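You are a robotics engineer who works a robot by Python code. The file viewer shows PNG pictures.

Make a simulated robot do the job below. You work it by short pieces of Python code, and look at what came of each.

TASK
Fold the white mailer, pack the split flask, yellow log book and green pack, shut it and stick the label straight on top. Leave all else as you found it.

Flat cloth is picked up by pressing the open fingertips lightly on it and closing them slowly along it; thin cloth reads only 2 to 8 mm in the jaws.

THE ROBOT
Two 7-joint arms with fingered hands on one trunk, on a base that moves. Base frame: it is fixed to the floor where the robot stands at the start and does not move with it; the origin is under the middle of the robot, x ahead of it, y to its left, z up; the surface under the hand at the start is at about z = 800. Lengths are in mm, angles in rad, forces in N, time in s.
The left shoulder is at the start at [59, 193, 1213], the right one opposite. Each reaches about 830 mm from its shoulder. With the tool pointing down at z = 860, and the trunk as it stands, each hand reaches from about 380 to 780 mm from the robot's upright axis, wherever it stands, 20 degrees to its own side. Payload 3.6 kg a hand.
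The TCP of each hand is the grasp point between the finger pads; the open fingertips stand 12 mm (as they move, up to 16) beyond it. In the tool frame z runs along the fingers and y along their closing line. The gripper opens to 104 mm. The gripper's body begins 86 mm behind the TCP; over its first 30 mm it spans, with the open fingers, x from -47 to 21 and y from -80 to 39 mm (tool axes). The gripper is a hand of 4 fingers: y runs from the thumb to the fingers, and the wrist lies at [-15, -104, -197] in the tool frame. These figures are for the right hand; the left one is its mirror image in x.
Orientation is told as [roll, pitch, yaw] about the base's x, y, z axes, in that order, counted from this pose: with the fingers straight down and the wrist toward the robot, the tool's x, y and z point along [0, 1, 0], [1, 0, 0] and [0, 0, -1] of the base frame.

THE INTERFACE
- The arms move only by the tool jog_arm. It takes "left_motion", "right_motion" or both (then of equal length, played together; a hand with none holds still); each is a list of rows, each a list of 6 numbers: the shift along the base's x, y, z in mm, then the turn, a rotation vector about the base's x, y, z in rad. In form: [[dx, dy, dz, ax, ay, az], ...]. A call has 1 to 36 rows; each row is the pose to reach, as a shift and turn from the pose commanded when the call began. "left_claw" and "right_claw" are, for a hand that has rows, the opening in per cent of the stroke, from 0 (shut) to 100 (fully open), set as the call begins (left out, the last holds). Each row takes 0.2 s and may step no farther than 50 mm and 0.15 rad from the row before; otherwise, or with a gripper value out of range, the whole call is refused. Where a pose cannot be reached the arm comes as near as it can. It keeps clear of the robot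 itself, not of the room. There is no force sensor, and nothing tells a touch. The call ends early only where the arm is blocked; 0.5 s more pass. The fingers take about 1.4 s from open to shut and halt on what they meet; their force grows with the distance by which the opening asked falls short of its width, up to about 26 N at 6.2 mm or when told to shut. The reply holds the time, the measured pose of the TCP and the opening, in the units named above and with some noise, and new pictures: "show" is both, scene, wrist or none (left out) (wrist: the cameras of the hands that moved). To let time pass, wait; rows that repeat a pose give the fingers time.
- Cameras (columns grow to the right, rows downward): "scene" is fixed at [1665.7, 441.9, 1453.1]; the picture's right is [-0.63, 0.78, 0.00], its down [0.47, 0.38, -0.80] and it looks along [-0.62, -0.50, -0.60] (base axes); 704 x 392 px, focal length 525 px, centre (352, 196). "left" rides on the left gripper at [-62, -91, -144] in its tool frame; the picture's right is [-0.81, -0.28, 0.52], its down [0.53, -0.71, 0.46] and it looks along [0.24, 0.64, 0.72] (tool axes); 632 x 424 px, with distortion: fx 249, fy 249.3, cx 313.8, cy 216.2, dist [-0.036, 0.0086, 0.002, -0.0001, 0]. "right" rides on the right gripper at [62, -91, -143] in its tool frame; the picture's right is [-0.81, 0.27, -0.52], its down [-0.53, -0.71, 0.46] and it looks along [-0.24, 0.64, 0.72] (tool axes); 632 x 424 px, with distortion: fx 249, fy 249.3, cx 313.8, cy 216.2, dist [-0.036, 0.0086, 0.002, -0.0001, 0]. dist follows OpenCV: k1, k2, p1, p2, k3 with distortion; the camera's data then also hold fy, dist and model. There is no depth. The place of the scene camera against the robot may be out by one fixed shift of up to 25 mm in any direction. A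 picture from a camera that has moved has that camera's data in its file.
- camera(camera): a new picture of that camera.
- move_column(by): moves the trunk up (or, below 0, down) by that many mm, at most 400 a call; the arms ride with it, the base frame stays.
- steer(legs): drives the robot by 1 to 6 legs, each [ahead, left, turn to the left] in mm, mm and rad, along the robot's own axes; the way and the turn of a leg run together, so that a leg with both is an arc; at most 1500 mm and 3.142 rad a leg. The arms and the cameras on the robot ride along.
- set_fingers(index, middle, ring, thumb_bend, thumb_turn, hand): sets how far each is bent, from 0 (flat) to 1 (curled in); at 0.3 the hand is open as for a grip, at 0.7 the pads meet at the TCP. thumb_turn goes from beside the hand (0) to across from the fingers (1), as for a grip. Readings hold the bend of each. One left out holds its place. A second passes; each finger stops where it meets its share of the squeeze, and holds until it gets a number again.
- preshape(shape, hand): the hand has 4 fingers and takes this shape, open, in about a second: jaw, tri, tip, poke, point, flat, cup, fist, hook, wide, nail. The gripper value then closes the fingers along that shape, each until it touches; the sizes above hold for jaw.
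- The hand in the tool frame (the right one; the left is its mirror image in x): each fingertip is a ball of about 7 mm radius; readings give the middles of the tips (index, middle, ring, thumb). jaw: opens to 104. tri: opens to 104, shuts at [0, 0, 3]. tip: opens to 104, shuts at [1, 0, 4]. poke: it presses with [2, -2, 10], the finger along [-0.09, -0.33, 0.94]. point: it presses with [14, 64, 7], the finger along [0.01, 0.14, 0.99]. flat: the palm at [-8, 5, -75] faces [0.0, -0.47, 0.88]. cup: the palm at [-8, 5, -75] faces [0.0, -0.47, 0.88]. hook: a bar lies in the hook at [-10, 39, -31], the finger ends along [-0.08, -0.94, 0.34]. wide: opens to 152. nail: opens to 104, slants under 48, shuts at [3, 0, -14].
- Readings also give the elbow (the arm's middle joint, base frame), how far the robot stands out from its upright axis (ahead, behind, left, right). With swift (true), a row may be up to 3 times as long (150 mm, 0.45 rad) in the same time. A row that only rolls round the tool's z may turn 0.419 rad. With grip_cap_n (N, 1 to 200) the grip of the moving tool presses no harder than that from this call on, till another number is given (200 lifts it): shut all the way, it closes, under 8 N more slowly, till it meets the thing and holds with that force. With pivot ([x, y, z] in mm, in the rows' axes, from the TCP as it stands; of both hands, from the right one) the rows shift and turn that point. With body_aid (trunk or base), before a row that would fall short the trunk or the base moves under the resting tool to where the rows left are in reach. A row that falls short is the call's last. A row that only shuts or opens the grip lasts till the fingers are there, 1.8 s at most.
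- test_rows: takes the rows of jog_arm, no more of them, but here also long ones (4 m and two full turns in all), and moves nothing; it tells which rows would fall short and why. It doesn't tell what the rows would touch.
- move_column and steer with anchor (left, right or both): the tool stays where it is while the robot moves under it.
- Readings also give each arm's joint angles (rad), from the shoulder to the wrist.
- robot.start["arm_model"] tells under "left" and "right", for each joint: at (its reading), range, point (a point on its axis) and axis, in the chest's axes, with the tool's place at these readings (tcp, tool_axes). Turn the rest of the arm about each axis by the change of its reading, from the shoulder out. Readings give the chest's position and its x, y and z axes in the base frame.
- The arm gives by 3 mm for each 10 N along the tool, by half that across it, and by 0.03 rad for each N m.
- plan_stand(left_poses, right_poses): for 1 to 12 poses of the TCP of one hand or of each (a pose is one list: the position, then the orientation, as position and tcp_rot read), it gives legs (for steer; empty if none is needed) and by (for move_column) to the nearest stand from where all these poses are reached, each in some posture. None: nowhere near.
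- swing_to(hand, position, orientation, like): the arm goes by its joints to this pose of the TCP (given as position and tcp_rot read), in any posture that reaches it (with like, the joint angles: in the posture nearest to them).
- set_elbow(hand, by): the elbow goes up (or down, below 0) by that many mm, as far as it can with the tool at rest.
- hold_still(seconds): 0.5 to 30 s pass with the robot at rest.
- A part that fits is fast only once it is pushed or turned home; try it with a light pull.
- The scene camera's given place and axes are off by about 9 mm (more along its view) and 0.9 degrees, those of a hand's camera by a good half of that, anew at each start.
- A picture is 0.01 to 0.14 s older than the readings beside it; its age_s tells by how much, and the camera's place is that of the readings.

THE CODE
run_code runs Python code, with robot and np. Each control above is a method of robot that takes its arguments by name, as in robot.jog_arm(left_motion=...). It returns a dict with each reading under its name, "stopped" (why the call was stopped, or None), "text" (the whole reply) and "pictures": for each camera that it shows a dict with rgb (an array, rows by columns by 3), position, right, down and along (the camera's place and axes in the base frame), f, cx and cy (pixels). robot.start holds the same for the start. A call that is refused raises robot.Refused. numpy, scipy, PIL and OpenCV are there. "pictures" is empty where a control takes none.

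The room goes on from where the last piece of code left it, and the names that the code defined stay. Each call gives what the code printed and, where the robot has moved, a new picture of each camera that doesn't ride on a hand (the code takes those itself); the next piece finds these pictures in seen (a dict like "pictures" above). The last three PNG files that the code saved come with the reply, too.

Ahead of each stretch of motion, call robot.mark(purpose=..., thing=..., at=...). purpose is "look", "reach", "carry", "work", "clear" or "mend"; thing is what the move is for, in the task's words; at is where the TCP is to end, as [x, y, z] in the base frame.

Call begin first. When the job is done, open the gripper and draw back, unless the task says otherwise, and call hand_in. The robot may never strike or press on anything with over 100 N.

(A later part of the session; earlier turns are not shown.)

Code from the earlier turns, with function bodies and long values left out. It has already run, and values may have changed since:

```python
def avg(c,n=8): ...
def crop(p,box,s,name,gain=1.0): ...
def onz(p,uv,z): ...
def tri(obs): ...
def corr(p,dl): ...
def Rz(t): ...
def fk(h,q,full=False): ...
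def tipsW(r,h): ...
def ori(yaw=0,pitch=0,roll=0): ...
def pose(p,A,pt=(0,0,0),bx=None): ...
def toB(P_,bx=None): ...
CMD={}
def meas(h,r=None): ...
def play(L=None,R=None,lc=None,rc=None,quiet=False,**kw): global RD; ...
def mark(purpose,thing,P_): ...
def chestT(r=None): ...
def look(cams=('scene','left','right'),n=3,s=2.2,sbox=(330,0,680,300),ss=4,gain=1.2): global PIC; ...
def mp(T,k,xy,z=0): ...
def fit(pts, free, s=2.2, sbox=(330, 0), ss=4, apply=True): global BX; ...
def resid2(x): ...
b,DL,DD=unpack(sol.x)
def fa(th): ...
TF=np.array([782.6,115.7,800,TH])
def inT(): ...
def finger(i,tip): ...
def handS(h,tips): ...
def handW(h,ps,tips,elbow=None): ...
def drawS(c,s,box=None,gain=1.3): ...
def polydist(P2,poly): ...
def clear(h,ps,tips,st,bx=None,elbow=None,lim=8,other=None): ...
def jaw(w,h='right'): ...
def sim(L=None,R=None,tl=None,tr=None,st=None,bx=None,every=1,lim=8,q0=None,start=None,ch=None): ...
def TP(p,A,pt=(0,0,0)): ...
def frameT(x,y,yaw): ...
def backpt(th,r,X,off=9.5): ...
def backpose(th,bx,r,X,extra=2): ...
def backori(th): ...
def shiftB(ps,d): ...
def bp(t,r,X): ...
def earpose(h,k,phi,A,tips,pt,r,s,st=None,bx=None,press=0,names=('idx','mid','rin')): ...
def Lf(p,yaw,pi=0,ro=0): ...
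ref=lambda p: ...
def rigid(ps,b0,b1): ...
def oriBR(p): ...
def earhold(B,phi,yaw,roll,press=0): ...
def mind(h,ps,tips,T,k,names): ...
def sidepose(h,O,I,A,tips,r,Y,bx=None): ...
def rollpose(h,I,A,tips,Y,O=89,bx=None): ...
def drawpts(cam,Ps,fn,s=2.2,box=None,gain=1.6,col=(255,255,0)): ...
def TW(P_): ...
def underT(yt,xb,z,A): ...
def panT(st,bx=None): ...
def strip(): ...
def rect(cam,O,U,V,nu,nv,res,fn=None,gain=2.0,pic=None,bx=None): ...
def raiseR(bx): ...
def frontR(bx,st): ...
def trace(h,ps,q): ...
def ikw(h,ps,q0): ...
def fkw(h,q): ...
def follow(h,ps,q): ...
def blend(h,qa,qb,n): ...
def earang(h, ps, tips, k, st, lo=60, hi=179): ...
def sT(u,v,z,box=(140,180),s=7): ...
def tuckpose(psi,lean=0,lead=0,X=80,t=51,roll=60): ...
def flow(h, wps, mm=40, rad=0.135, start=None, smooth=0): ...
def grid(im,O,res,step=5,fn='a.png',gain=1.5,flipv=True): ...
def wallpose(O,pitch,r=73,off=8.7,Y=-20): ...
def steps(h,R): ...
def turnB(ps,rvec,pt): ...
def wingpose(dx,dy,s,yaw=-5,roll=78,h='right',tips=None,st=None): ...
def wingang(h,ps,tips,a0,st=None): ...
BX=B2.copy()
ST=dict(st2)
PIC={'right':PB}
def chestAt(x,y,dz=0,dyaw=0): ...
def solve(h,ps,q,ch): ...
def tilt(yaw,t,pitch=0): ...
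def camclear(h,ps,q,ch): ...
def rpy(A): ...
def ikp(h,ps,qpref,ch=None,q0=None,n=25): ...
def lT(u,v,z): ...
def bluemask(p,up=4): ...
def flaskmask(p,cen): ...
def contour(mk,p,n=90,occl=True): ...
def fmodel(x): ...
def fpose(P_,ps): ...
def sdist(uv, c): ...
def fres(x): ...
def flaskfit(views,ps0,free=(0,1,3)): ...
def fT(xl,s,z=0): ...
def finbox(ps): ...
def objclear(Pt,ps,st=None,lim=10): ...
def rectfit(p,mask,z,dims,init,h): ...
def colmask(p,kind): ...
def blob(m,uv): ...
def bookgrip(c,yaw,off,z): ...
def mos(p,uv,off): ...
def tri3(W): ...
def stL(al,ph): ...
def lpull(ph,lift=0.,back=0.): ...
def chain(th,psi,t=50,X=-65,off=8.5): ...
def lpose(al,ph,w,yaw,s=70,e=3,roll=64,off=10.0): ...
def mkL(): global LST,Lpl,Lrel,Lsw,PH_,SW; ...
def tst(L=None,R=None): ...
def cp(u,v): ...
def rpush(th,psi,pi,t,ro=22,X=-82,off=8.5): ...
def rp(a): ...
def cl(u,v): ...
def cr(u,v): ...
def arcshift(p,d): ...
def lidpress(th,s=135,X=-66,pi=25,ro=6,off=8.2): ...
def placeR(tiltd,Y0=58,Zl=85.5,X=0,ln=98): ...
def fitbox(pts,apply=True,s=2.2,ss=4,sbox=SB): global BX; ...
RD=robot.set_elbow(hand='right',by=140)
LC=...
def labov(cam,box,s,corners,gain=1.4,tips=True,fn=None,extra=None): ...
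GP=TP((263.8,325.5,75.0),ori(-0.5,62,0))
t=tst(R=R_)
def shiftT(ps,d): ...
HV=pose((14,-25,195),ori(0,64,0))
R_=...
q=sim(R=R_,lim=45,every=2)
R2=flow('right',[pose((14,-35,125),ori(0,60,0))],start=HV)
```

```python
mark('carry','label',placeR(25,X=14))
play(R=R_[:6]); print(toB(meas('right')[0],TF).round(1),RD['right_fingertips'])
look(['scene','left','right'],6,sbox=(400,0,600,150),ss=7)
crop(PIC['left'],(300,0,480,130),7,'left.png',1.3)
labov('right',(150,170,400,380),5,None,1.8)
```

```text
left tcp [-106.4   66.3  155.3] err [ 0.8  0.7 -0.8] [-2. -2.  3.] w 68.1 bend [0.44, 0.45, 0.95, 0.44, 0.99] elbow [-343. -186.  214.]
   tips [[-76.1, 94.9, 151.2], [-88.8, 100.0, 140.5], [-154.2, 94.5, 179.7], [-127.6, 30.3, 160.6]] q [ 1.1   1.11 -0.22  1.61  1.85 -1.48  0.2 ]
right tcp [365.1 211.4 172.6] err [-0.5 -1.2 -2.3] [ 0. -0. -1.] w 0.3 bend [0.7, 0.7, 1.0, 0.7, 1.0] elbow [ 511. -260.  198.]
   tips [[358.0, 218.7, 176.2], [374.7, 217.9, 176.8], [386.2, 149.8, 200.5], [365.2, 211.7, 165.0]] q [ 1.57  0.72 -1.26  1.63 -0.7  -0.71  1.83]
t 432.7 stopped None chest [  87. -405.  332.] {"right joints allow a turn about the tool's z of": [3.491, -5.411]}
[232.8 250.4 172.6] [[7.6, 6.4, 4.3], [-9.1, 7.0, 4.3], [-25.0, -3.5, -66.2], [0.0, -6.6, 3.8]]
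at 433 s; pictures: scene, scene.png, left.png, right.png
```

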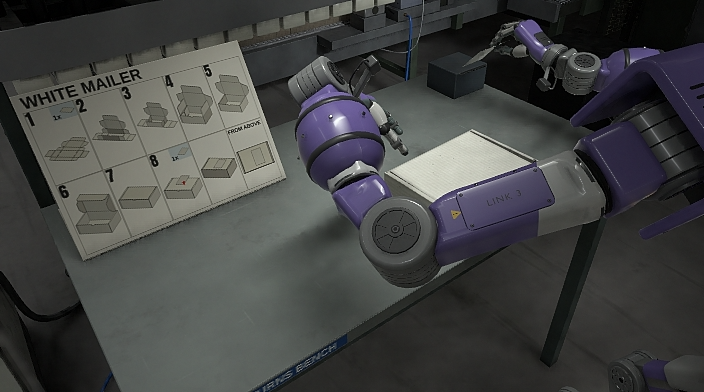

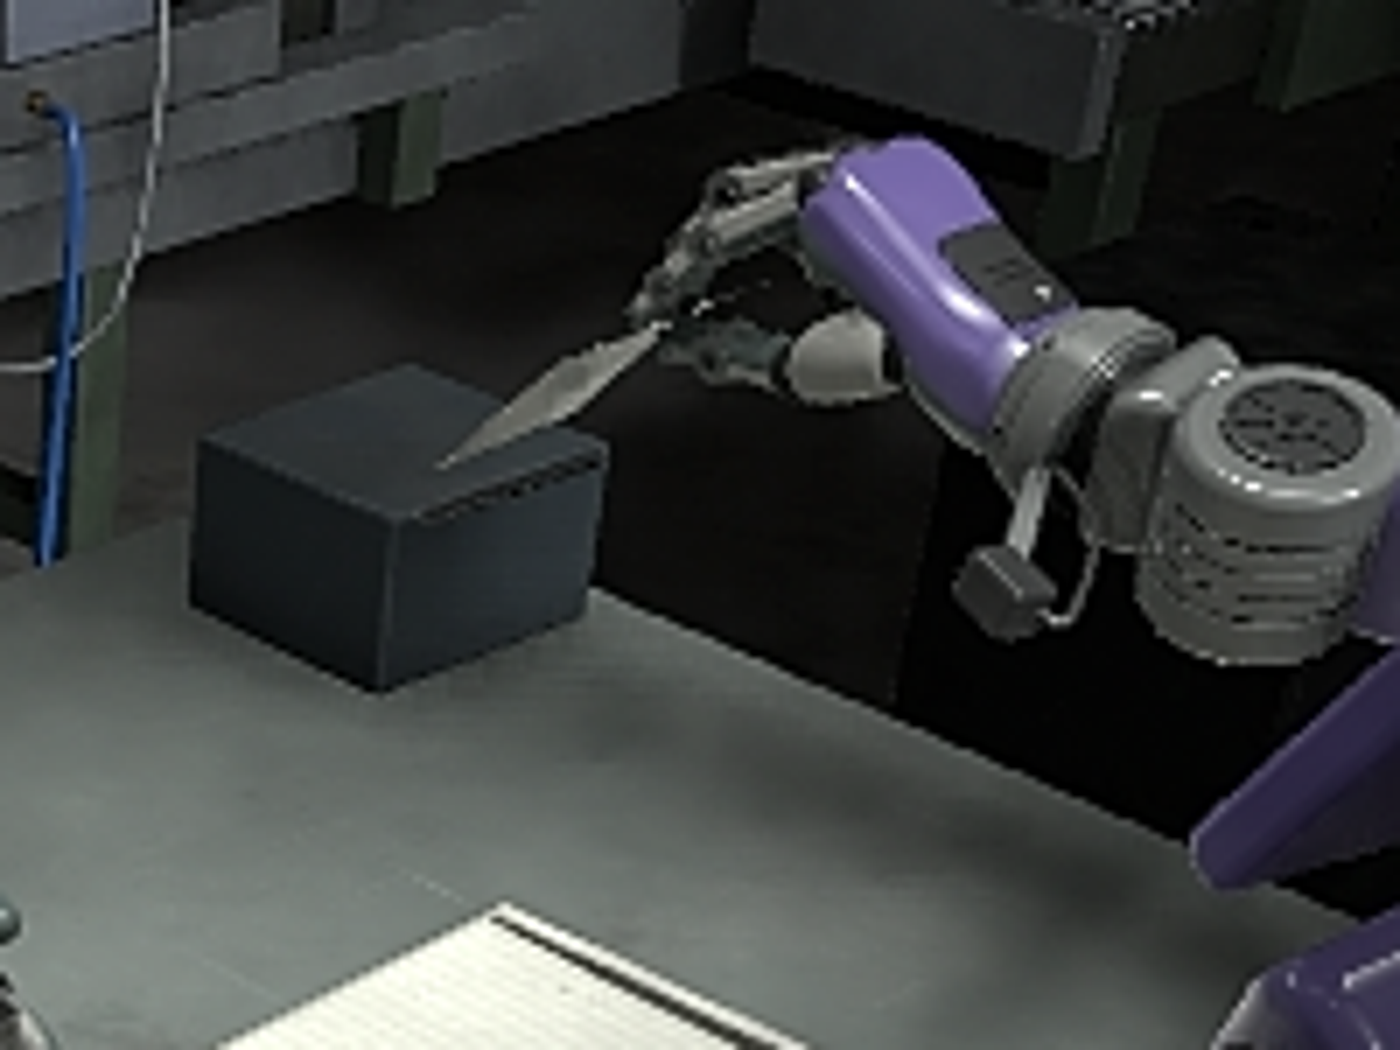

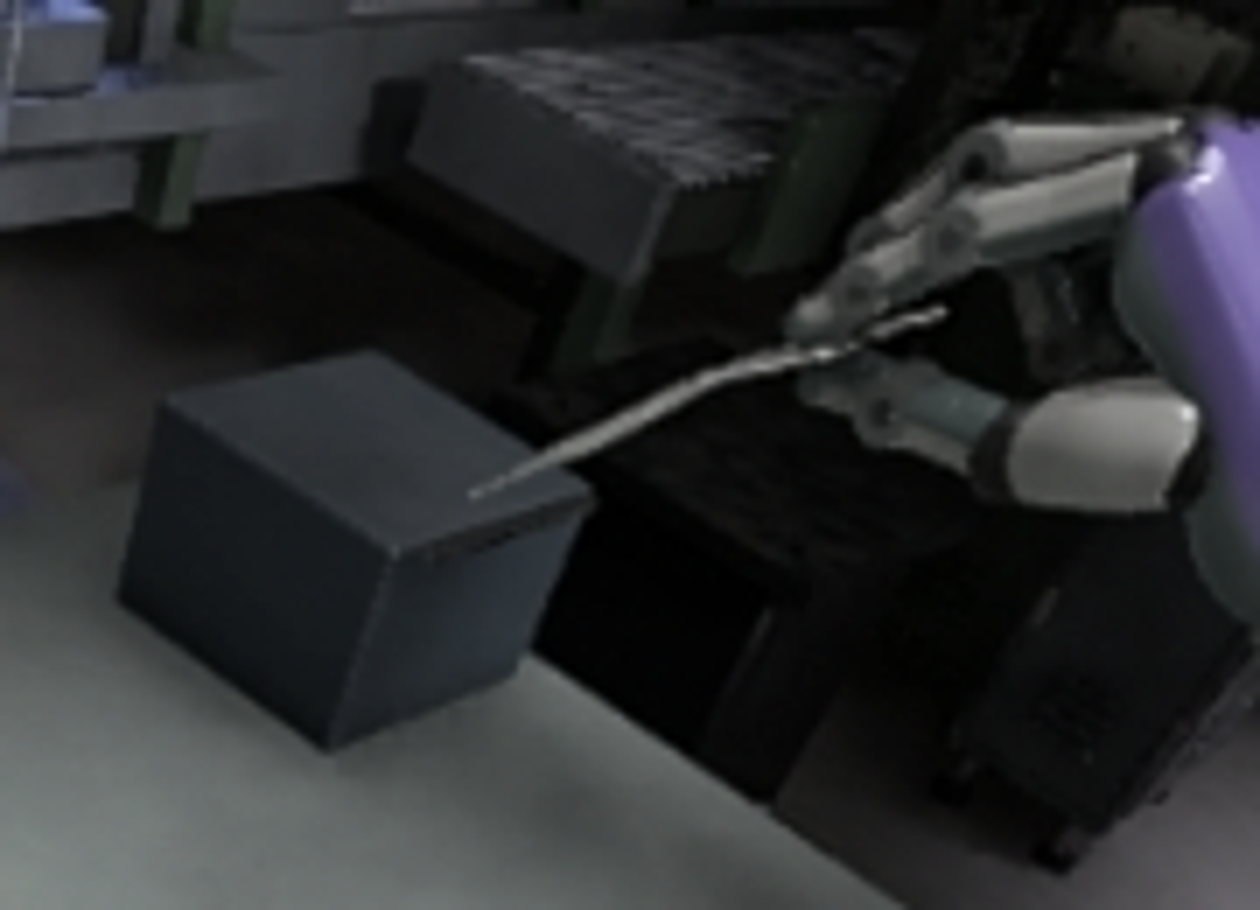

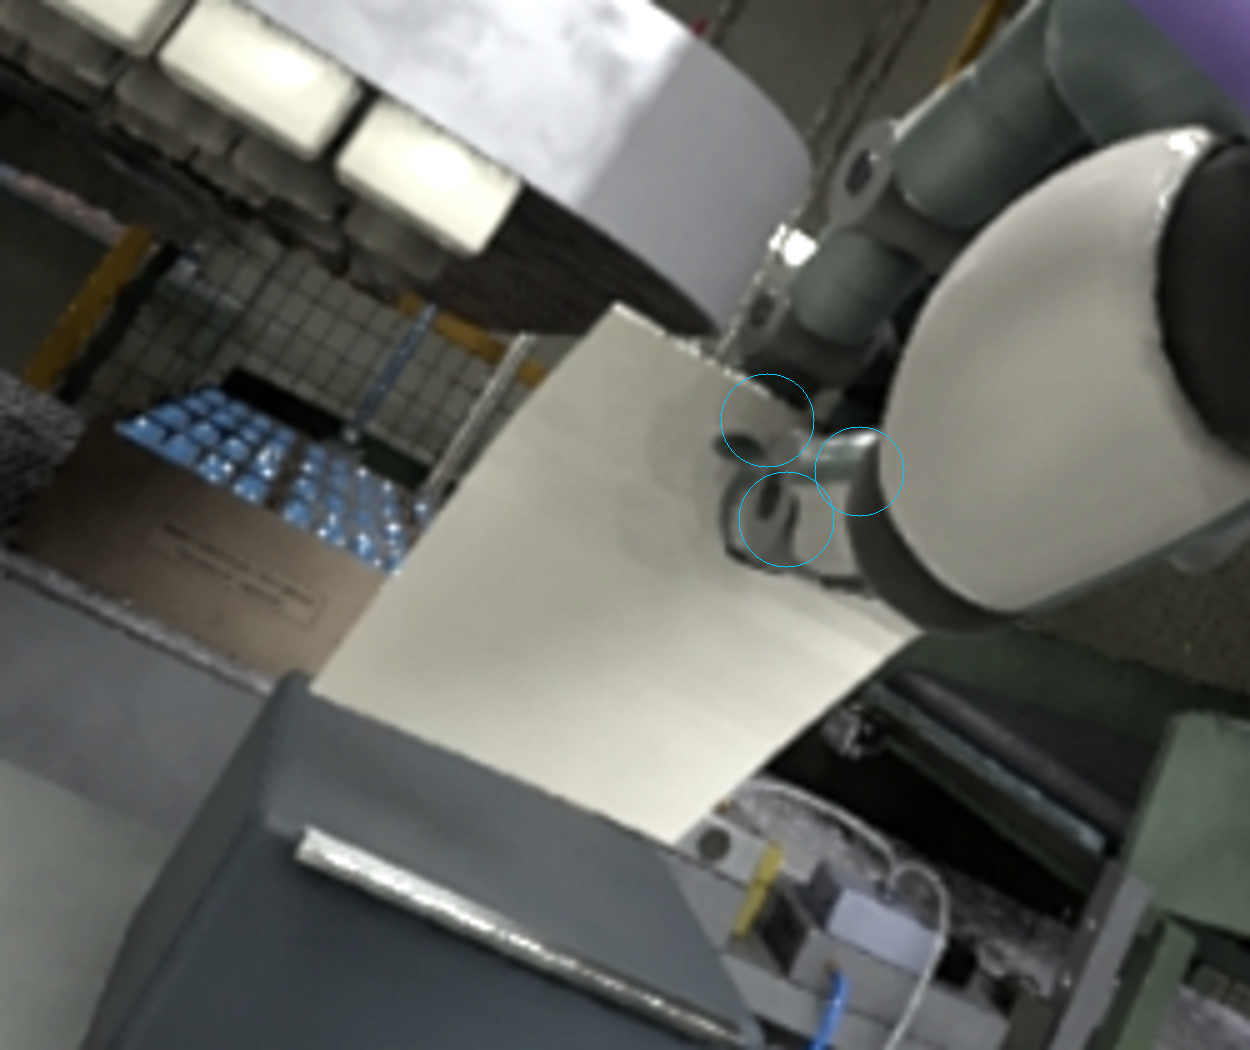

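```python
def tri_(obs):
    return tri([(corr(PIC[c],DL[c]),np.array(uv)/s+o) for c,o,s,uv in obs])
pr,Ar=meas('right')
for k,obs in {'BL':[('right',(150,170),5,(309,688)),('scene',(400,0),7,(434,471)),('left',(300,0),7,(468,497))],
              'BR':[('right',(150,170),5,(672,845)),('scene',(400,0),7,(570,421))],
              'FL':[('right',(150,170),5,(617,303)),('scene',(400,0),7,(668,322)),('left',(300,0),7,(835,352))]}.items():
    X,r=tri_(obs); print(k,toB(X,TF).round(1),((X-pr)@Ar).round(1),r)
Rr=R_[6:]
print(tst(R=Rr))
mark('carry','label',placeR(25,X=14))
play(R=Rr); print(RD['right_fingertips'])
look(['scene','left','right'],6,sbox=(370,60,570,240),ss=7)
```

```text
BL [196.3 322.3 102.6] [ 37.1 -28.4  96.1] [1.7, 0.8, 1.4]
BR [270.2 321.9 103.5] [-36.8 -27.4  95.8] [0.3, 0.3]
FL [197.7 235.7 180.9] [ 35.    0.3 -17.1] [5.4, 7.0, 3.0]
every row is in reach
left tcp [-106.6   66.1  155.6] err [ 0.6  0.4 -0.5] [-1. -1.  0.] w 68.1 bend [0.44, 0.45, 0.95, 0.44, 0.99] elbow [-343. -186.  214.]
   tips [[-76.2, 94.6, 151.5], [-88.9, 99.8, 140.8], [-154.2, 94.4, 180.1], [-127.8, 30.1, 160.9]] q [ 1.1   1.11 -0.22  1.61  1.85 -1.49  0.2 ]
right tcp [ 11.4 -25.7 195.2] err [-2.6 -0.7  0.2] [ 6. -3. -1.] w 0.3 bend [0.7, 0.7, 1.0, 0.7, 1.0] elbow [ 300. -211.   99.]
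   tips [[3.1, -19.7, 198.4], [20.0, -19.4, 199.0], [36.2, -87.0, 220.8], [11.4, -25.2, 187.6]] q [ 1.33  0.   -1.6   2.14 -0.97 -1.7   1.16]
t 435.8 stopped None chest [  87. -405.  332.] {"right joints allow a turn about the tool's z of": [1.047, -3.84]}
[[8.3, 5.5, 4.0], [-8.6, 6.2, 4.1], [-25.0, -3.5, -66.2], [0.0, -6.6, 3.8]]
at 436 s; pictures: scene, scene.png, left.png, right.png
```

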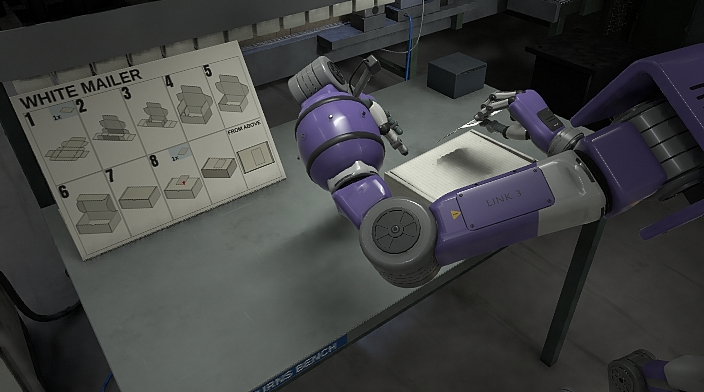

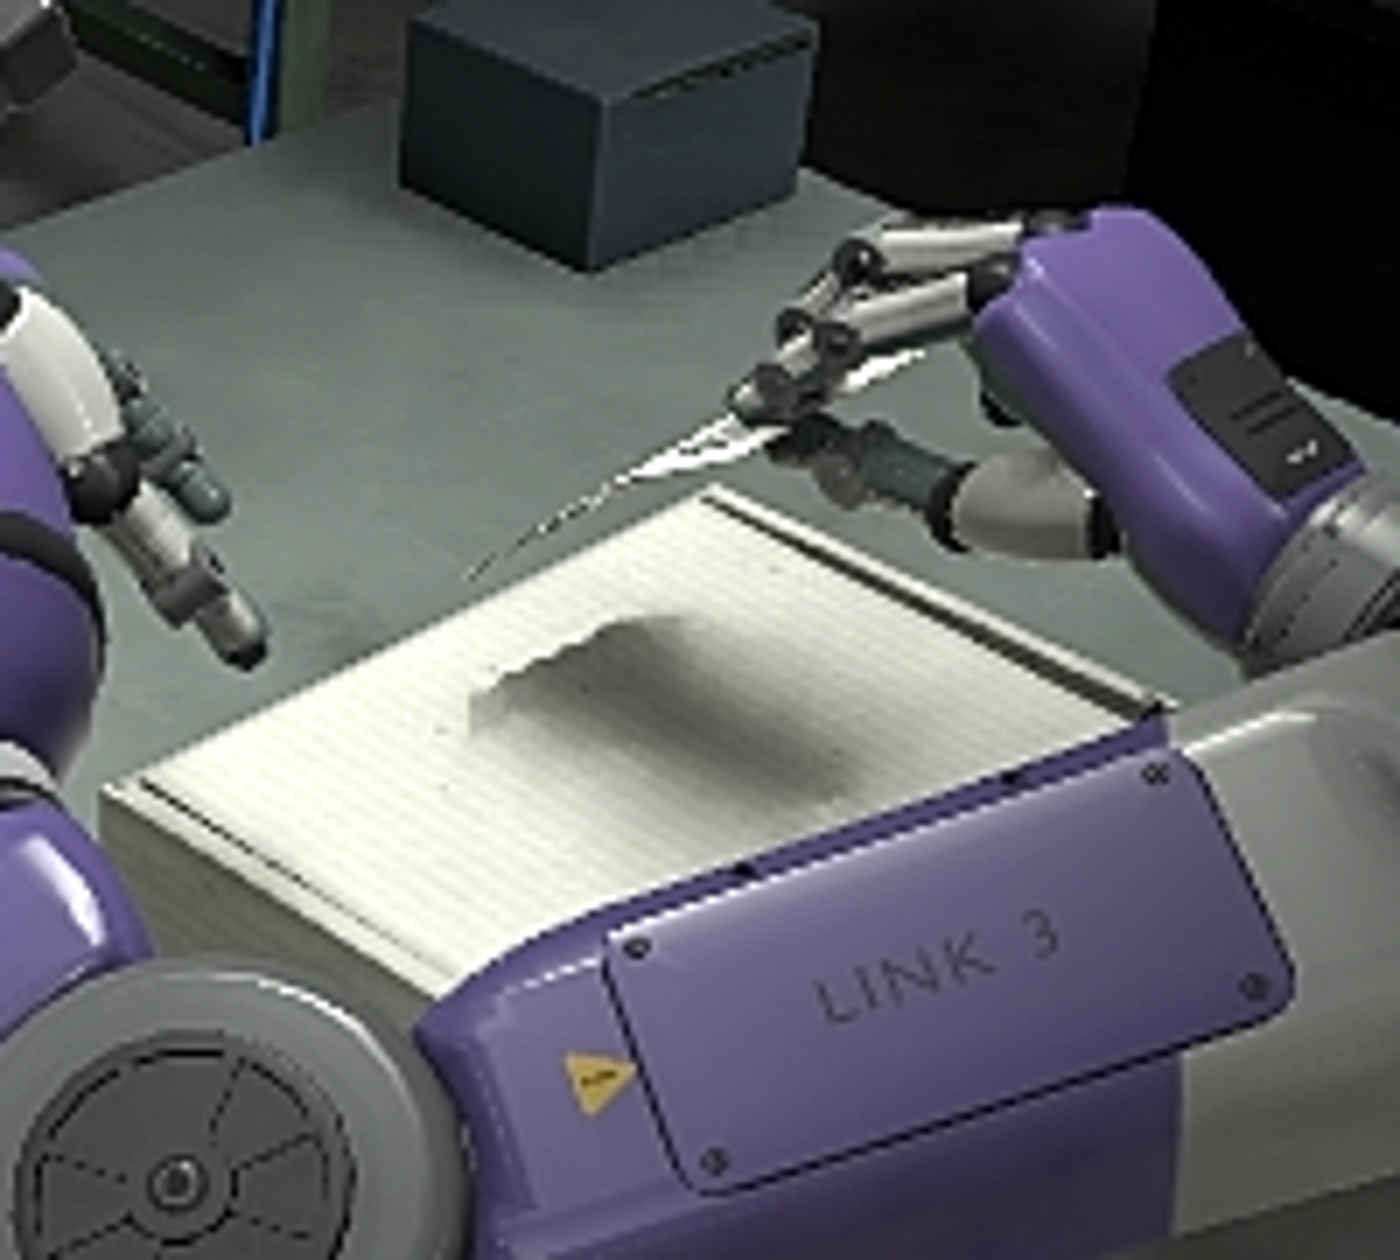

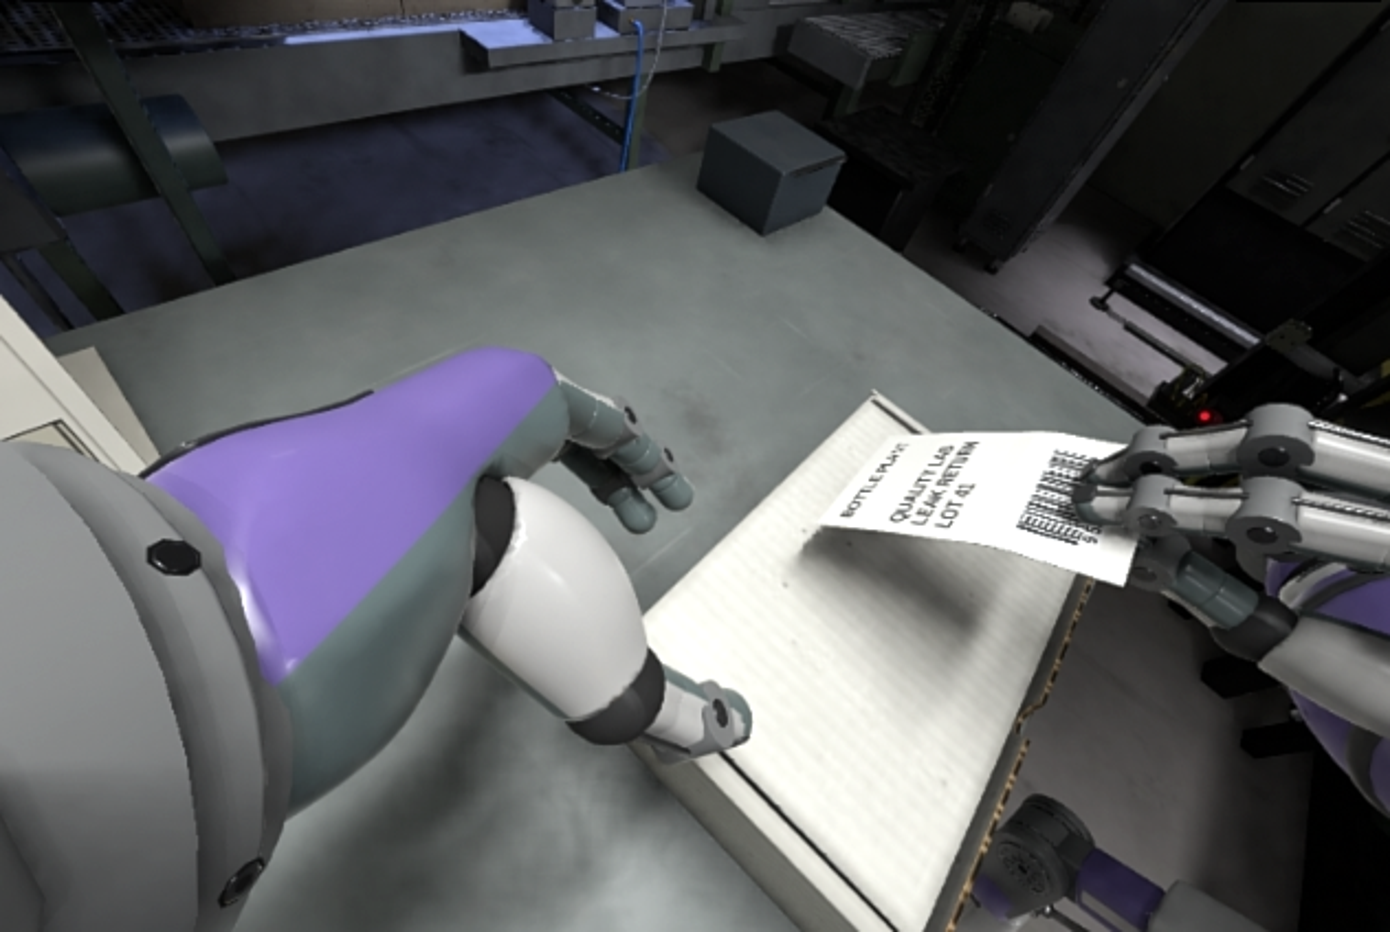

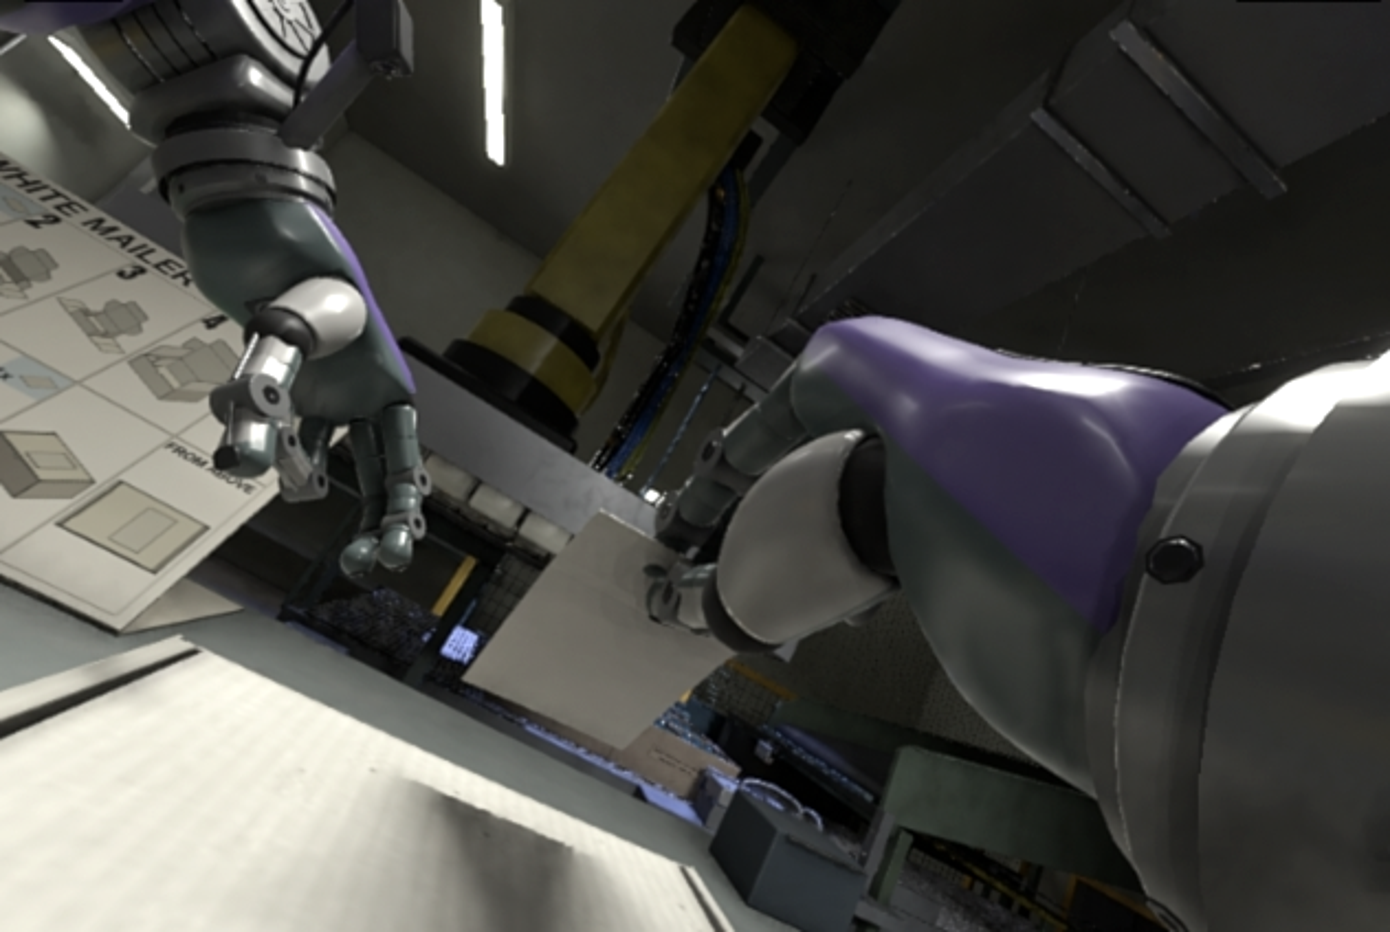

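```python
for c in PIC: PIC[c]=avg(c,10)
crop(PIC['left'],(350,165,540,285),7,'left.png',0.9)
crop(PIC['right'],(60,220,350,424),5,'right.png',1.1)
crop(PIC['left'],(280,160,520,424),4.5,'left2.png',0.9)
```

```text
at 436 s; pictures: left.png, right.png, left2.png
```

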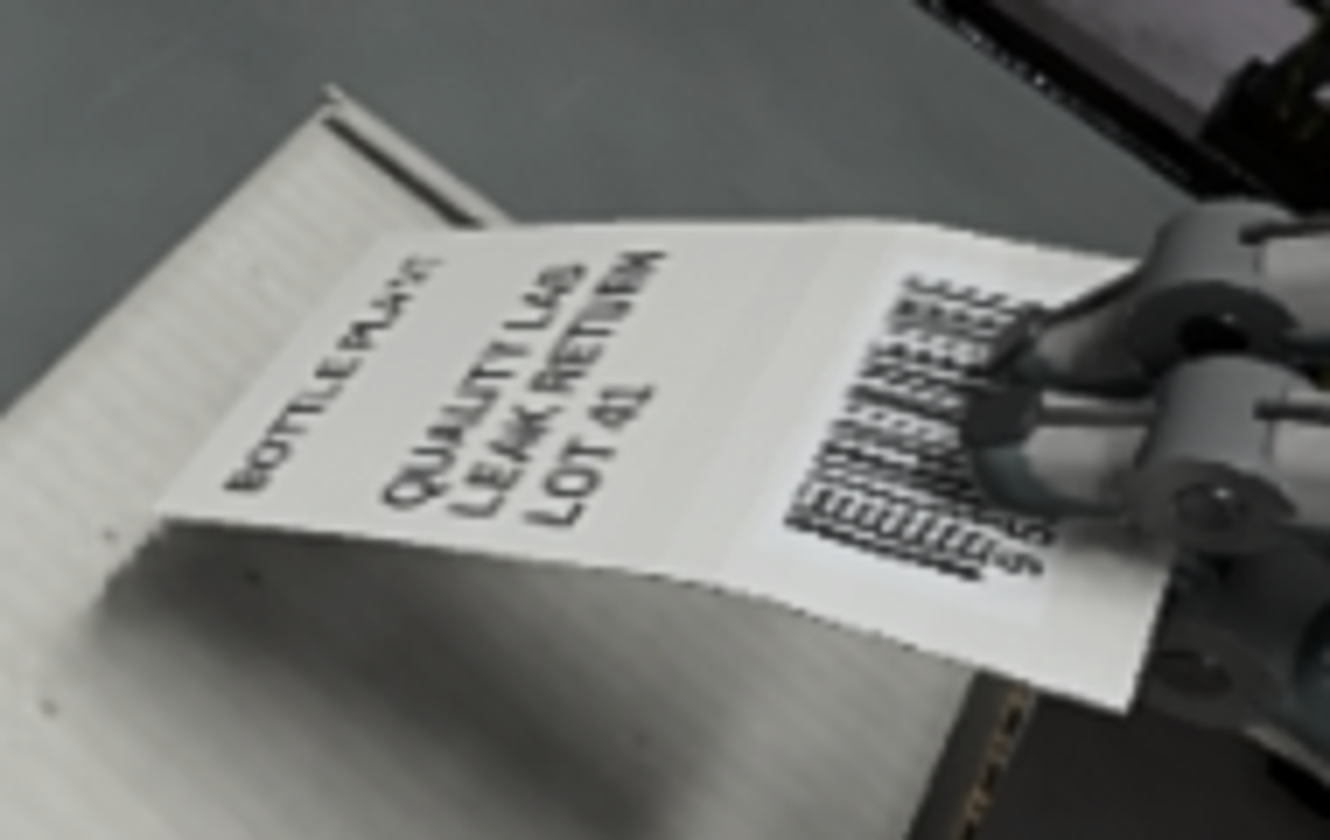

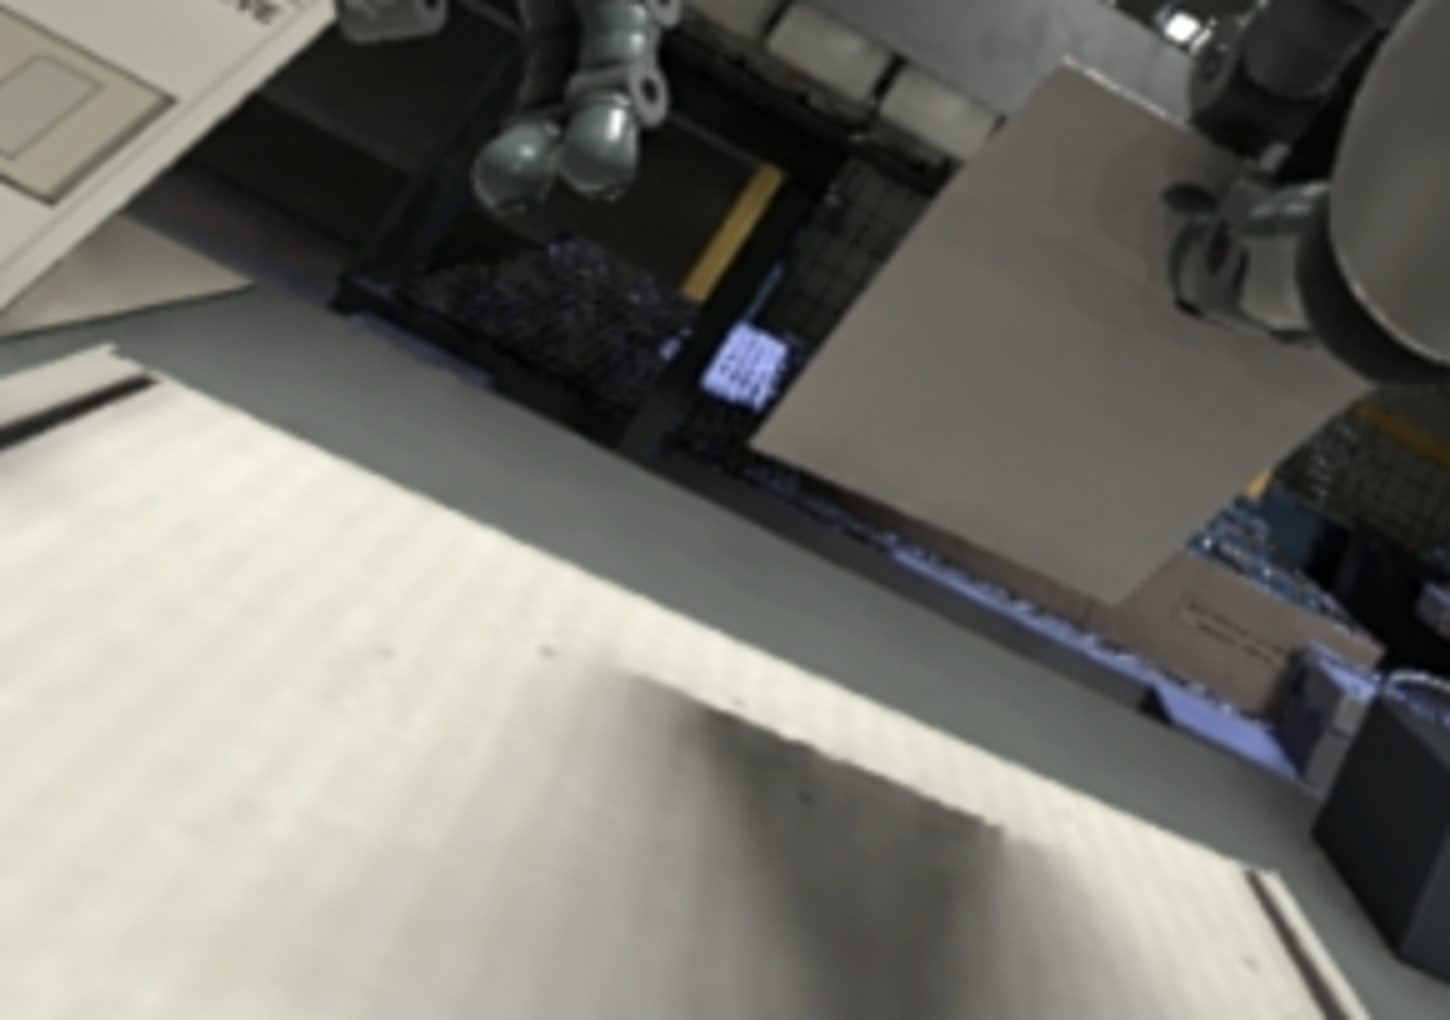

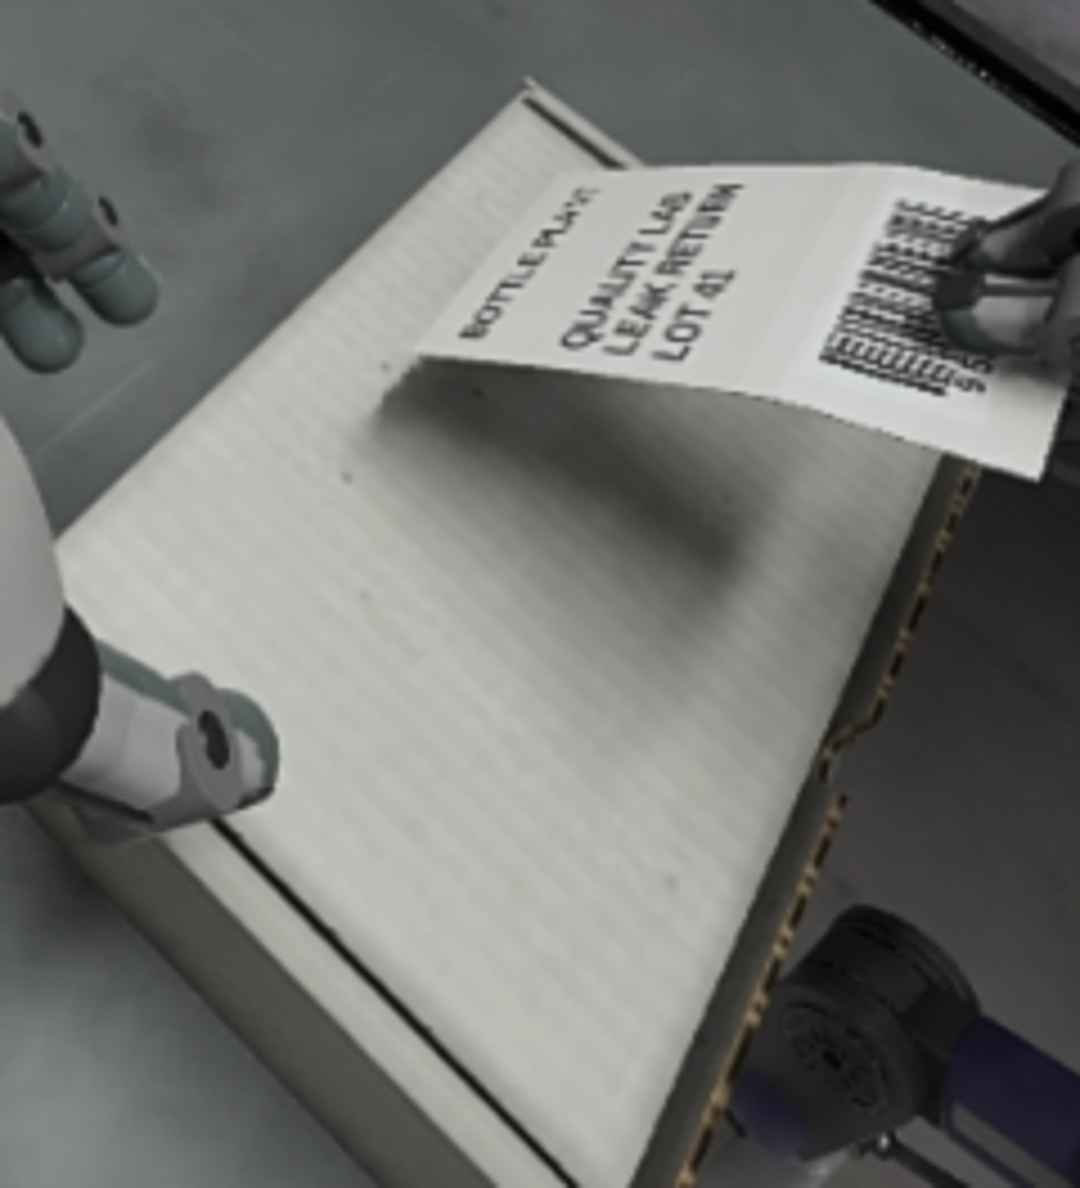

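```python
l1=('left',(350,165),7); l2=('left',(280,160),4.5); r1=('right',(60,220),5); s1=('scene',(370,60),7)
pr,Ar=meas('right'); M={}
for k,obs in {'BL':[l1+((150,515),),r1+((748,445),),s1+((464,582),)],
              'BR':[l1+((388,235),),r1+((1112,607),)],
              'FL':[l1+((1128,716),),r1+((1066,58),)],
              'A':[l2+((347,477),),r1+((547,652),),s1+((440,730),)],'B':[l2+((386,367),),r1+((737,703),)],'C':[l2+((477,393),),r1+((806,796),),s1+((584,687),)],
              'boxBR':[l1+((330,84),),r1+((1277,870),),s1+((708,483),)],'boxBL':[r1+((110,344),),s1+((99,789),)]}.items():
    X,r=tri_(obs); M[k]=X; print(k,toB(X).round(1),((X-pr)@Ar).round(1),r)
Q={c:corr(PIC[c],DL[c]) for c in PIC}
def on(o,uv,z): return toB(onz(Q[o[0]],np.array(uv)/o[2]+o[1],800+z))
print('lid back edge L',on(l2,(57,543),85.5).round(1),on(l2,(520,95),85.5).round(1))
print('lid back edge R',on(r1,(165,378),85.5).round(1),on(r1,(1240,868),85.5).round(1))
print('lid back edge S',on(s1,(140,778),85.5).round(1),on(s1,(695,493),85.5).round(1))
print('lid front edge L',on(l2,(635,1186),81).round(1),on(l2,(940,457),81).round(1))
print('lid left edge L',on(l2,(222,822),84).round(1),on(l2,(578,1186),81.5).round(1))
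z=toB(M['BL'])[2]
print('label far edge L',on(l1,(150,515),z).round(1),on(l1,(388,235),z).round(1),' R',on(r1,(748,445),z).round(1),on(r1,(1112,607),z).round(1))
print(toB(pr).round(1),(Rz(BX[3]).T@Ar).round(3))
```

```text
BL [-24.8  49.7 123.9] [ 36.5 -31.5  98.8] [0.7, 1.7, 1.7]
BR [ 50.7  51.7 125.5] [-39.  -29.4 100.1] [0.9, 0.9]
FL [-25.4 -34.5 197.9] [36.7 -1.3 -9.2] [0.2, 0.2]
A [-35.9  43.2  84.1] [ 47.6 -70.2 110.2] [0.9, 1.4, 0.8]
B [-2.9 54.3 84.1] [ 14.7 -65.5 120.2] [1.0, 1.0]
C [10.9 31.9 83.8] [  0.9 -75.4 100.2] [0.7, 1.3, 1.1]
boxBR [127.9  83.1  84.7] [-116.1  -52.7  146.2] [0.7, 0.8, 0.4]
boxBL [-127.5   82.9   85.2] [139.3 -51.9 145.3] [0.4, 0.4]
lid back edge L [-98.2  81.5  85.5] [118.   80.4  85.5]
lid back edge R [-115.7   76.9   85.5] [111.5  71.7  85.5]
lid back edge S [-115.3   79.6   85.5] [119.   80.5  85.5]
lid front edge L [-108.2  -79.2   81. ] [105.2 -79.6  81. ]
lid left edge L [-115.3   18.5   84. ] [-115.7  -70.    81.5]
label far edge L [-24.7  50.5 123.9] [ 54.   51.7 123.9]  R [-26.6  44.7 123.9] [ 51.9  56.3 123.9]
[ 11.4 -25.7 195.2] [[-1.   -0.    0.  ]
 [ 0.    0.43  0.9 ]
 [-0.    0.9  -0.43]]
at 436 s; pictures: none, as the robot has not moved
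```

```python
ST.update(L=91.2,T=90)
def lay(h,hor,pi,X=14.5,Y0=59.5,Z0=84.2): return pose((X,Y0-hor,Z0+h),ori(0,pi,0))
LAY=[lay(98,81,64),lay(85,77.5,64),lay(76,76.3,64),lay(70,77,64),lay(63,83,63.5),lay(56,88.3,63),lay(49,92.6,62),lay(43,95.5,61)]
LAY2=[lay(37,97.5,59),lay(32,98.6,56.5),lay(28,99,54)]
print(tst(R=LAY+LAY2)); sim(R=LAY+LAY2,lim=25,every=1)
q=follow('right',LAY+LAY2,np.array(RD['right_joint angles']))[0]; c,A=chestT(); print(q.round(2),toB(A@fk('right',q,True)[2][3]+c,TF).round(0))
```

```text
every row is in reach
0  R q4=2.1 q6=-1.7 {}
1  R q4=2.1 q6=-1.7 {}
2  R q4=2.1 q6=-1.6 {}
3  R q4=2.1 q6=-1.6 {}
4  R q4=2.1 q6=-1.7 {}
5  R q4=2.1 q6=-1.7 {}
6  R q4=2.1 q6=-1.7 {}
7  R q4=2.1 q6=-1.7 {}
8  R q4=2.1 q6=-1.7 {F: th2:23i, L: th4:22o, T: th3:24i}
9  R q4=2.1 q6=-1.7 {F: th3:20i, L: th6:18o, T: th3:20i}
10  R q4=2.1 q6=-1.7 {F: th3:17i, L: th6:14o, T: th3:18i}
[ 1.22  0.05 -1.65  2.1  -0.92 -1.69  1.25] [ 203. -206.   75.]
at 436 s; pictures: scene
```

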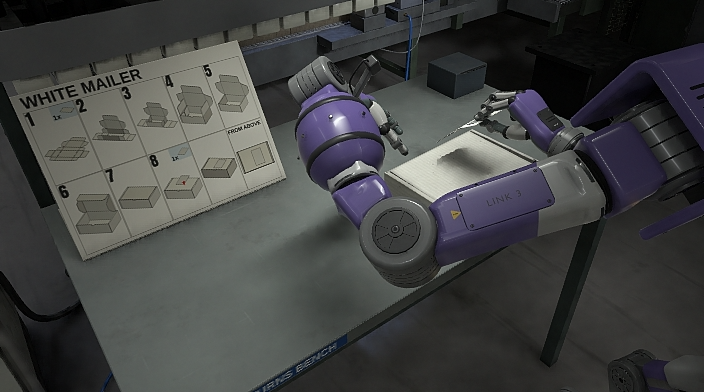

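```python
mark('carry','label',LAY2[-1])
play(R=LAY); print(RD['right_fingertips'])
look(['scene','left','right'],8,sbox=(370,80,570,230),ss=7,gain=1.0)
crop(PIC['left'],(280,160,540,400),5,'left.png',0.9)
crop(PIC['right'],(60,180,380,424),4.4,'right.png',1.1)
```

```text
left tcp [-106.5   66.2  155.5] err [ 0.7  0.5 -0.6] [-4. -4.  2.] w 68.1 bend [0.44, 0.45, 0.95, 0.44, 0.99] elbow [-343. -186.  214.]
   tips [[-76.1, 94.8, 151.4], [-88.9, 99.9, 140.6], [-154.3, 94.5, 179.8], [-127.7, 30.2, 160.8]] q [ 1.1   1.11 -0.22  1.61  1.85 -1.48  0.2 ]
right tcp [ 14.6 -37.8 127.4] err [ 0.1 -1.8  0.2] [ 1. -3.  1.] w 0.3 bend [0.7, 0.7, 1.0, 0.7, 1.0] elbow [ 312. -240.   77.]
   tips [[6.3, -31.7, 130.3], [23.2, -31.2, 130.9], [39.6, -97.5, 156.4], [14.7, -37.7, 119.8]] q [ 1.24  0.06 -1.69  2.07 -1.04 -1.66  1.28]
t 437.8 stopped None chest [  87. -405.  332.] {"right joints allow a turn about the tool's z of": [1.222, -3.665]}
[[8.3, 5.5, 4.0], [-8.6, 6.2, 4.1], [-25.0, -3.5, -66.2], [0.0, -6.6, 3.8]]
at 438 s; pictures: scene, scene.png, left.png, right.png
```

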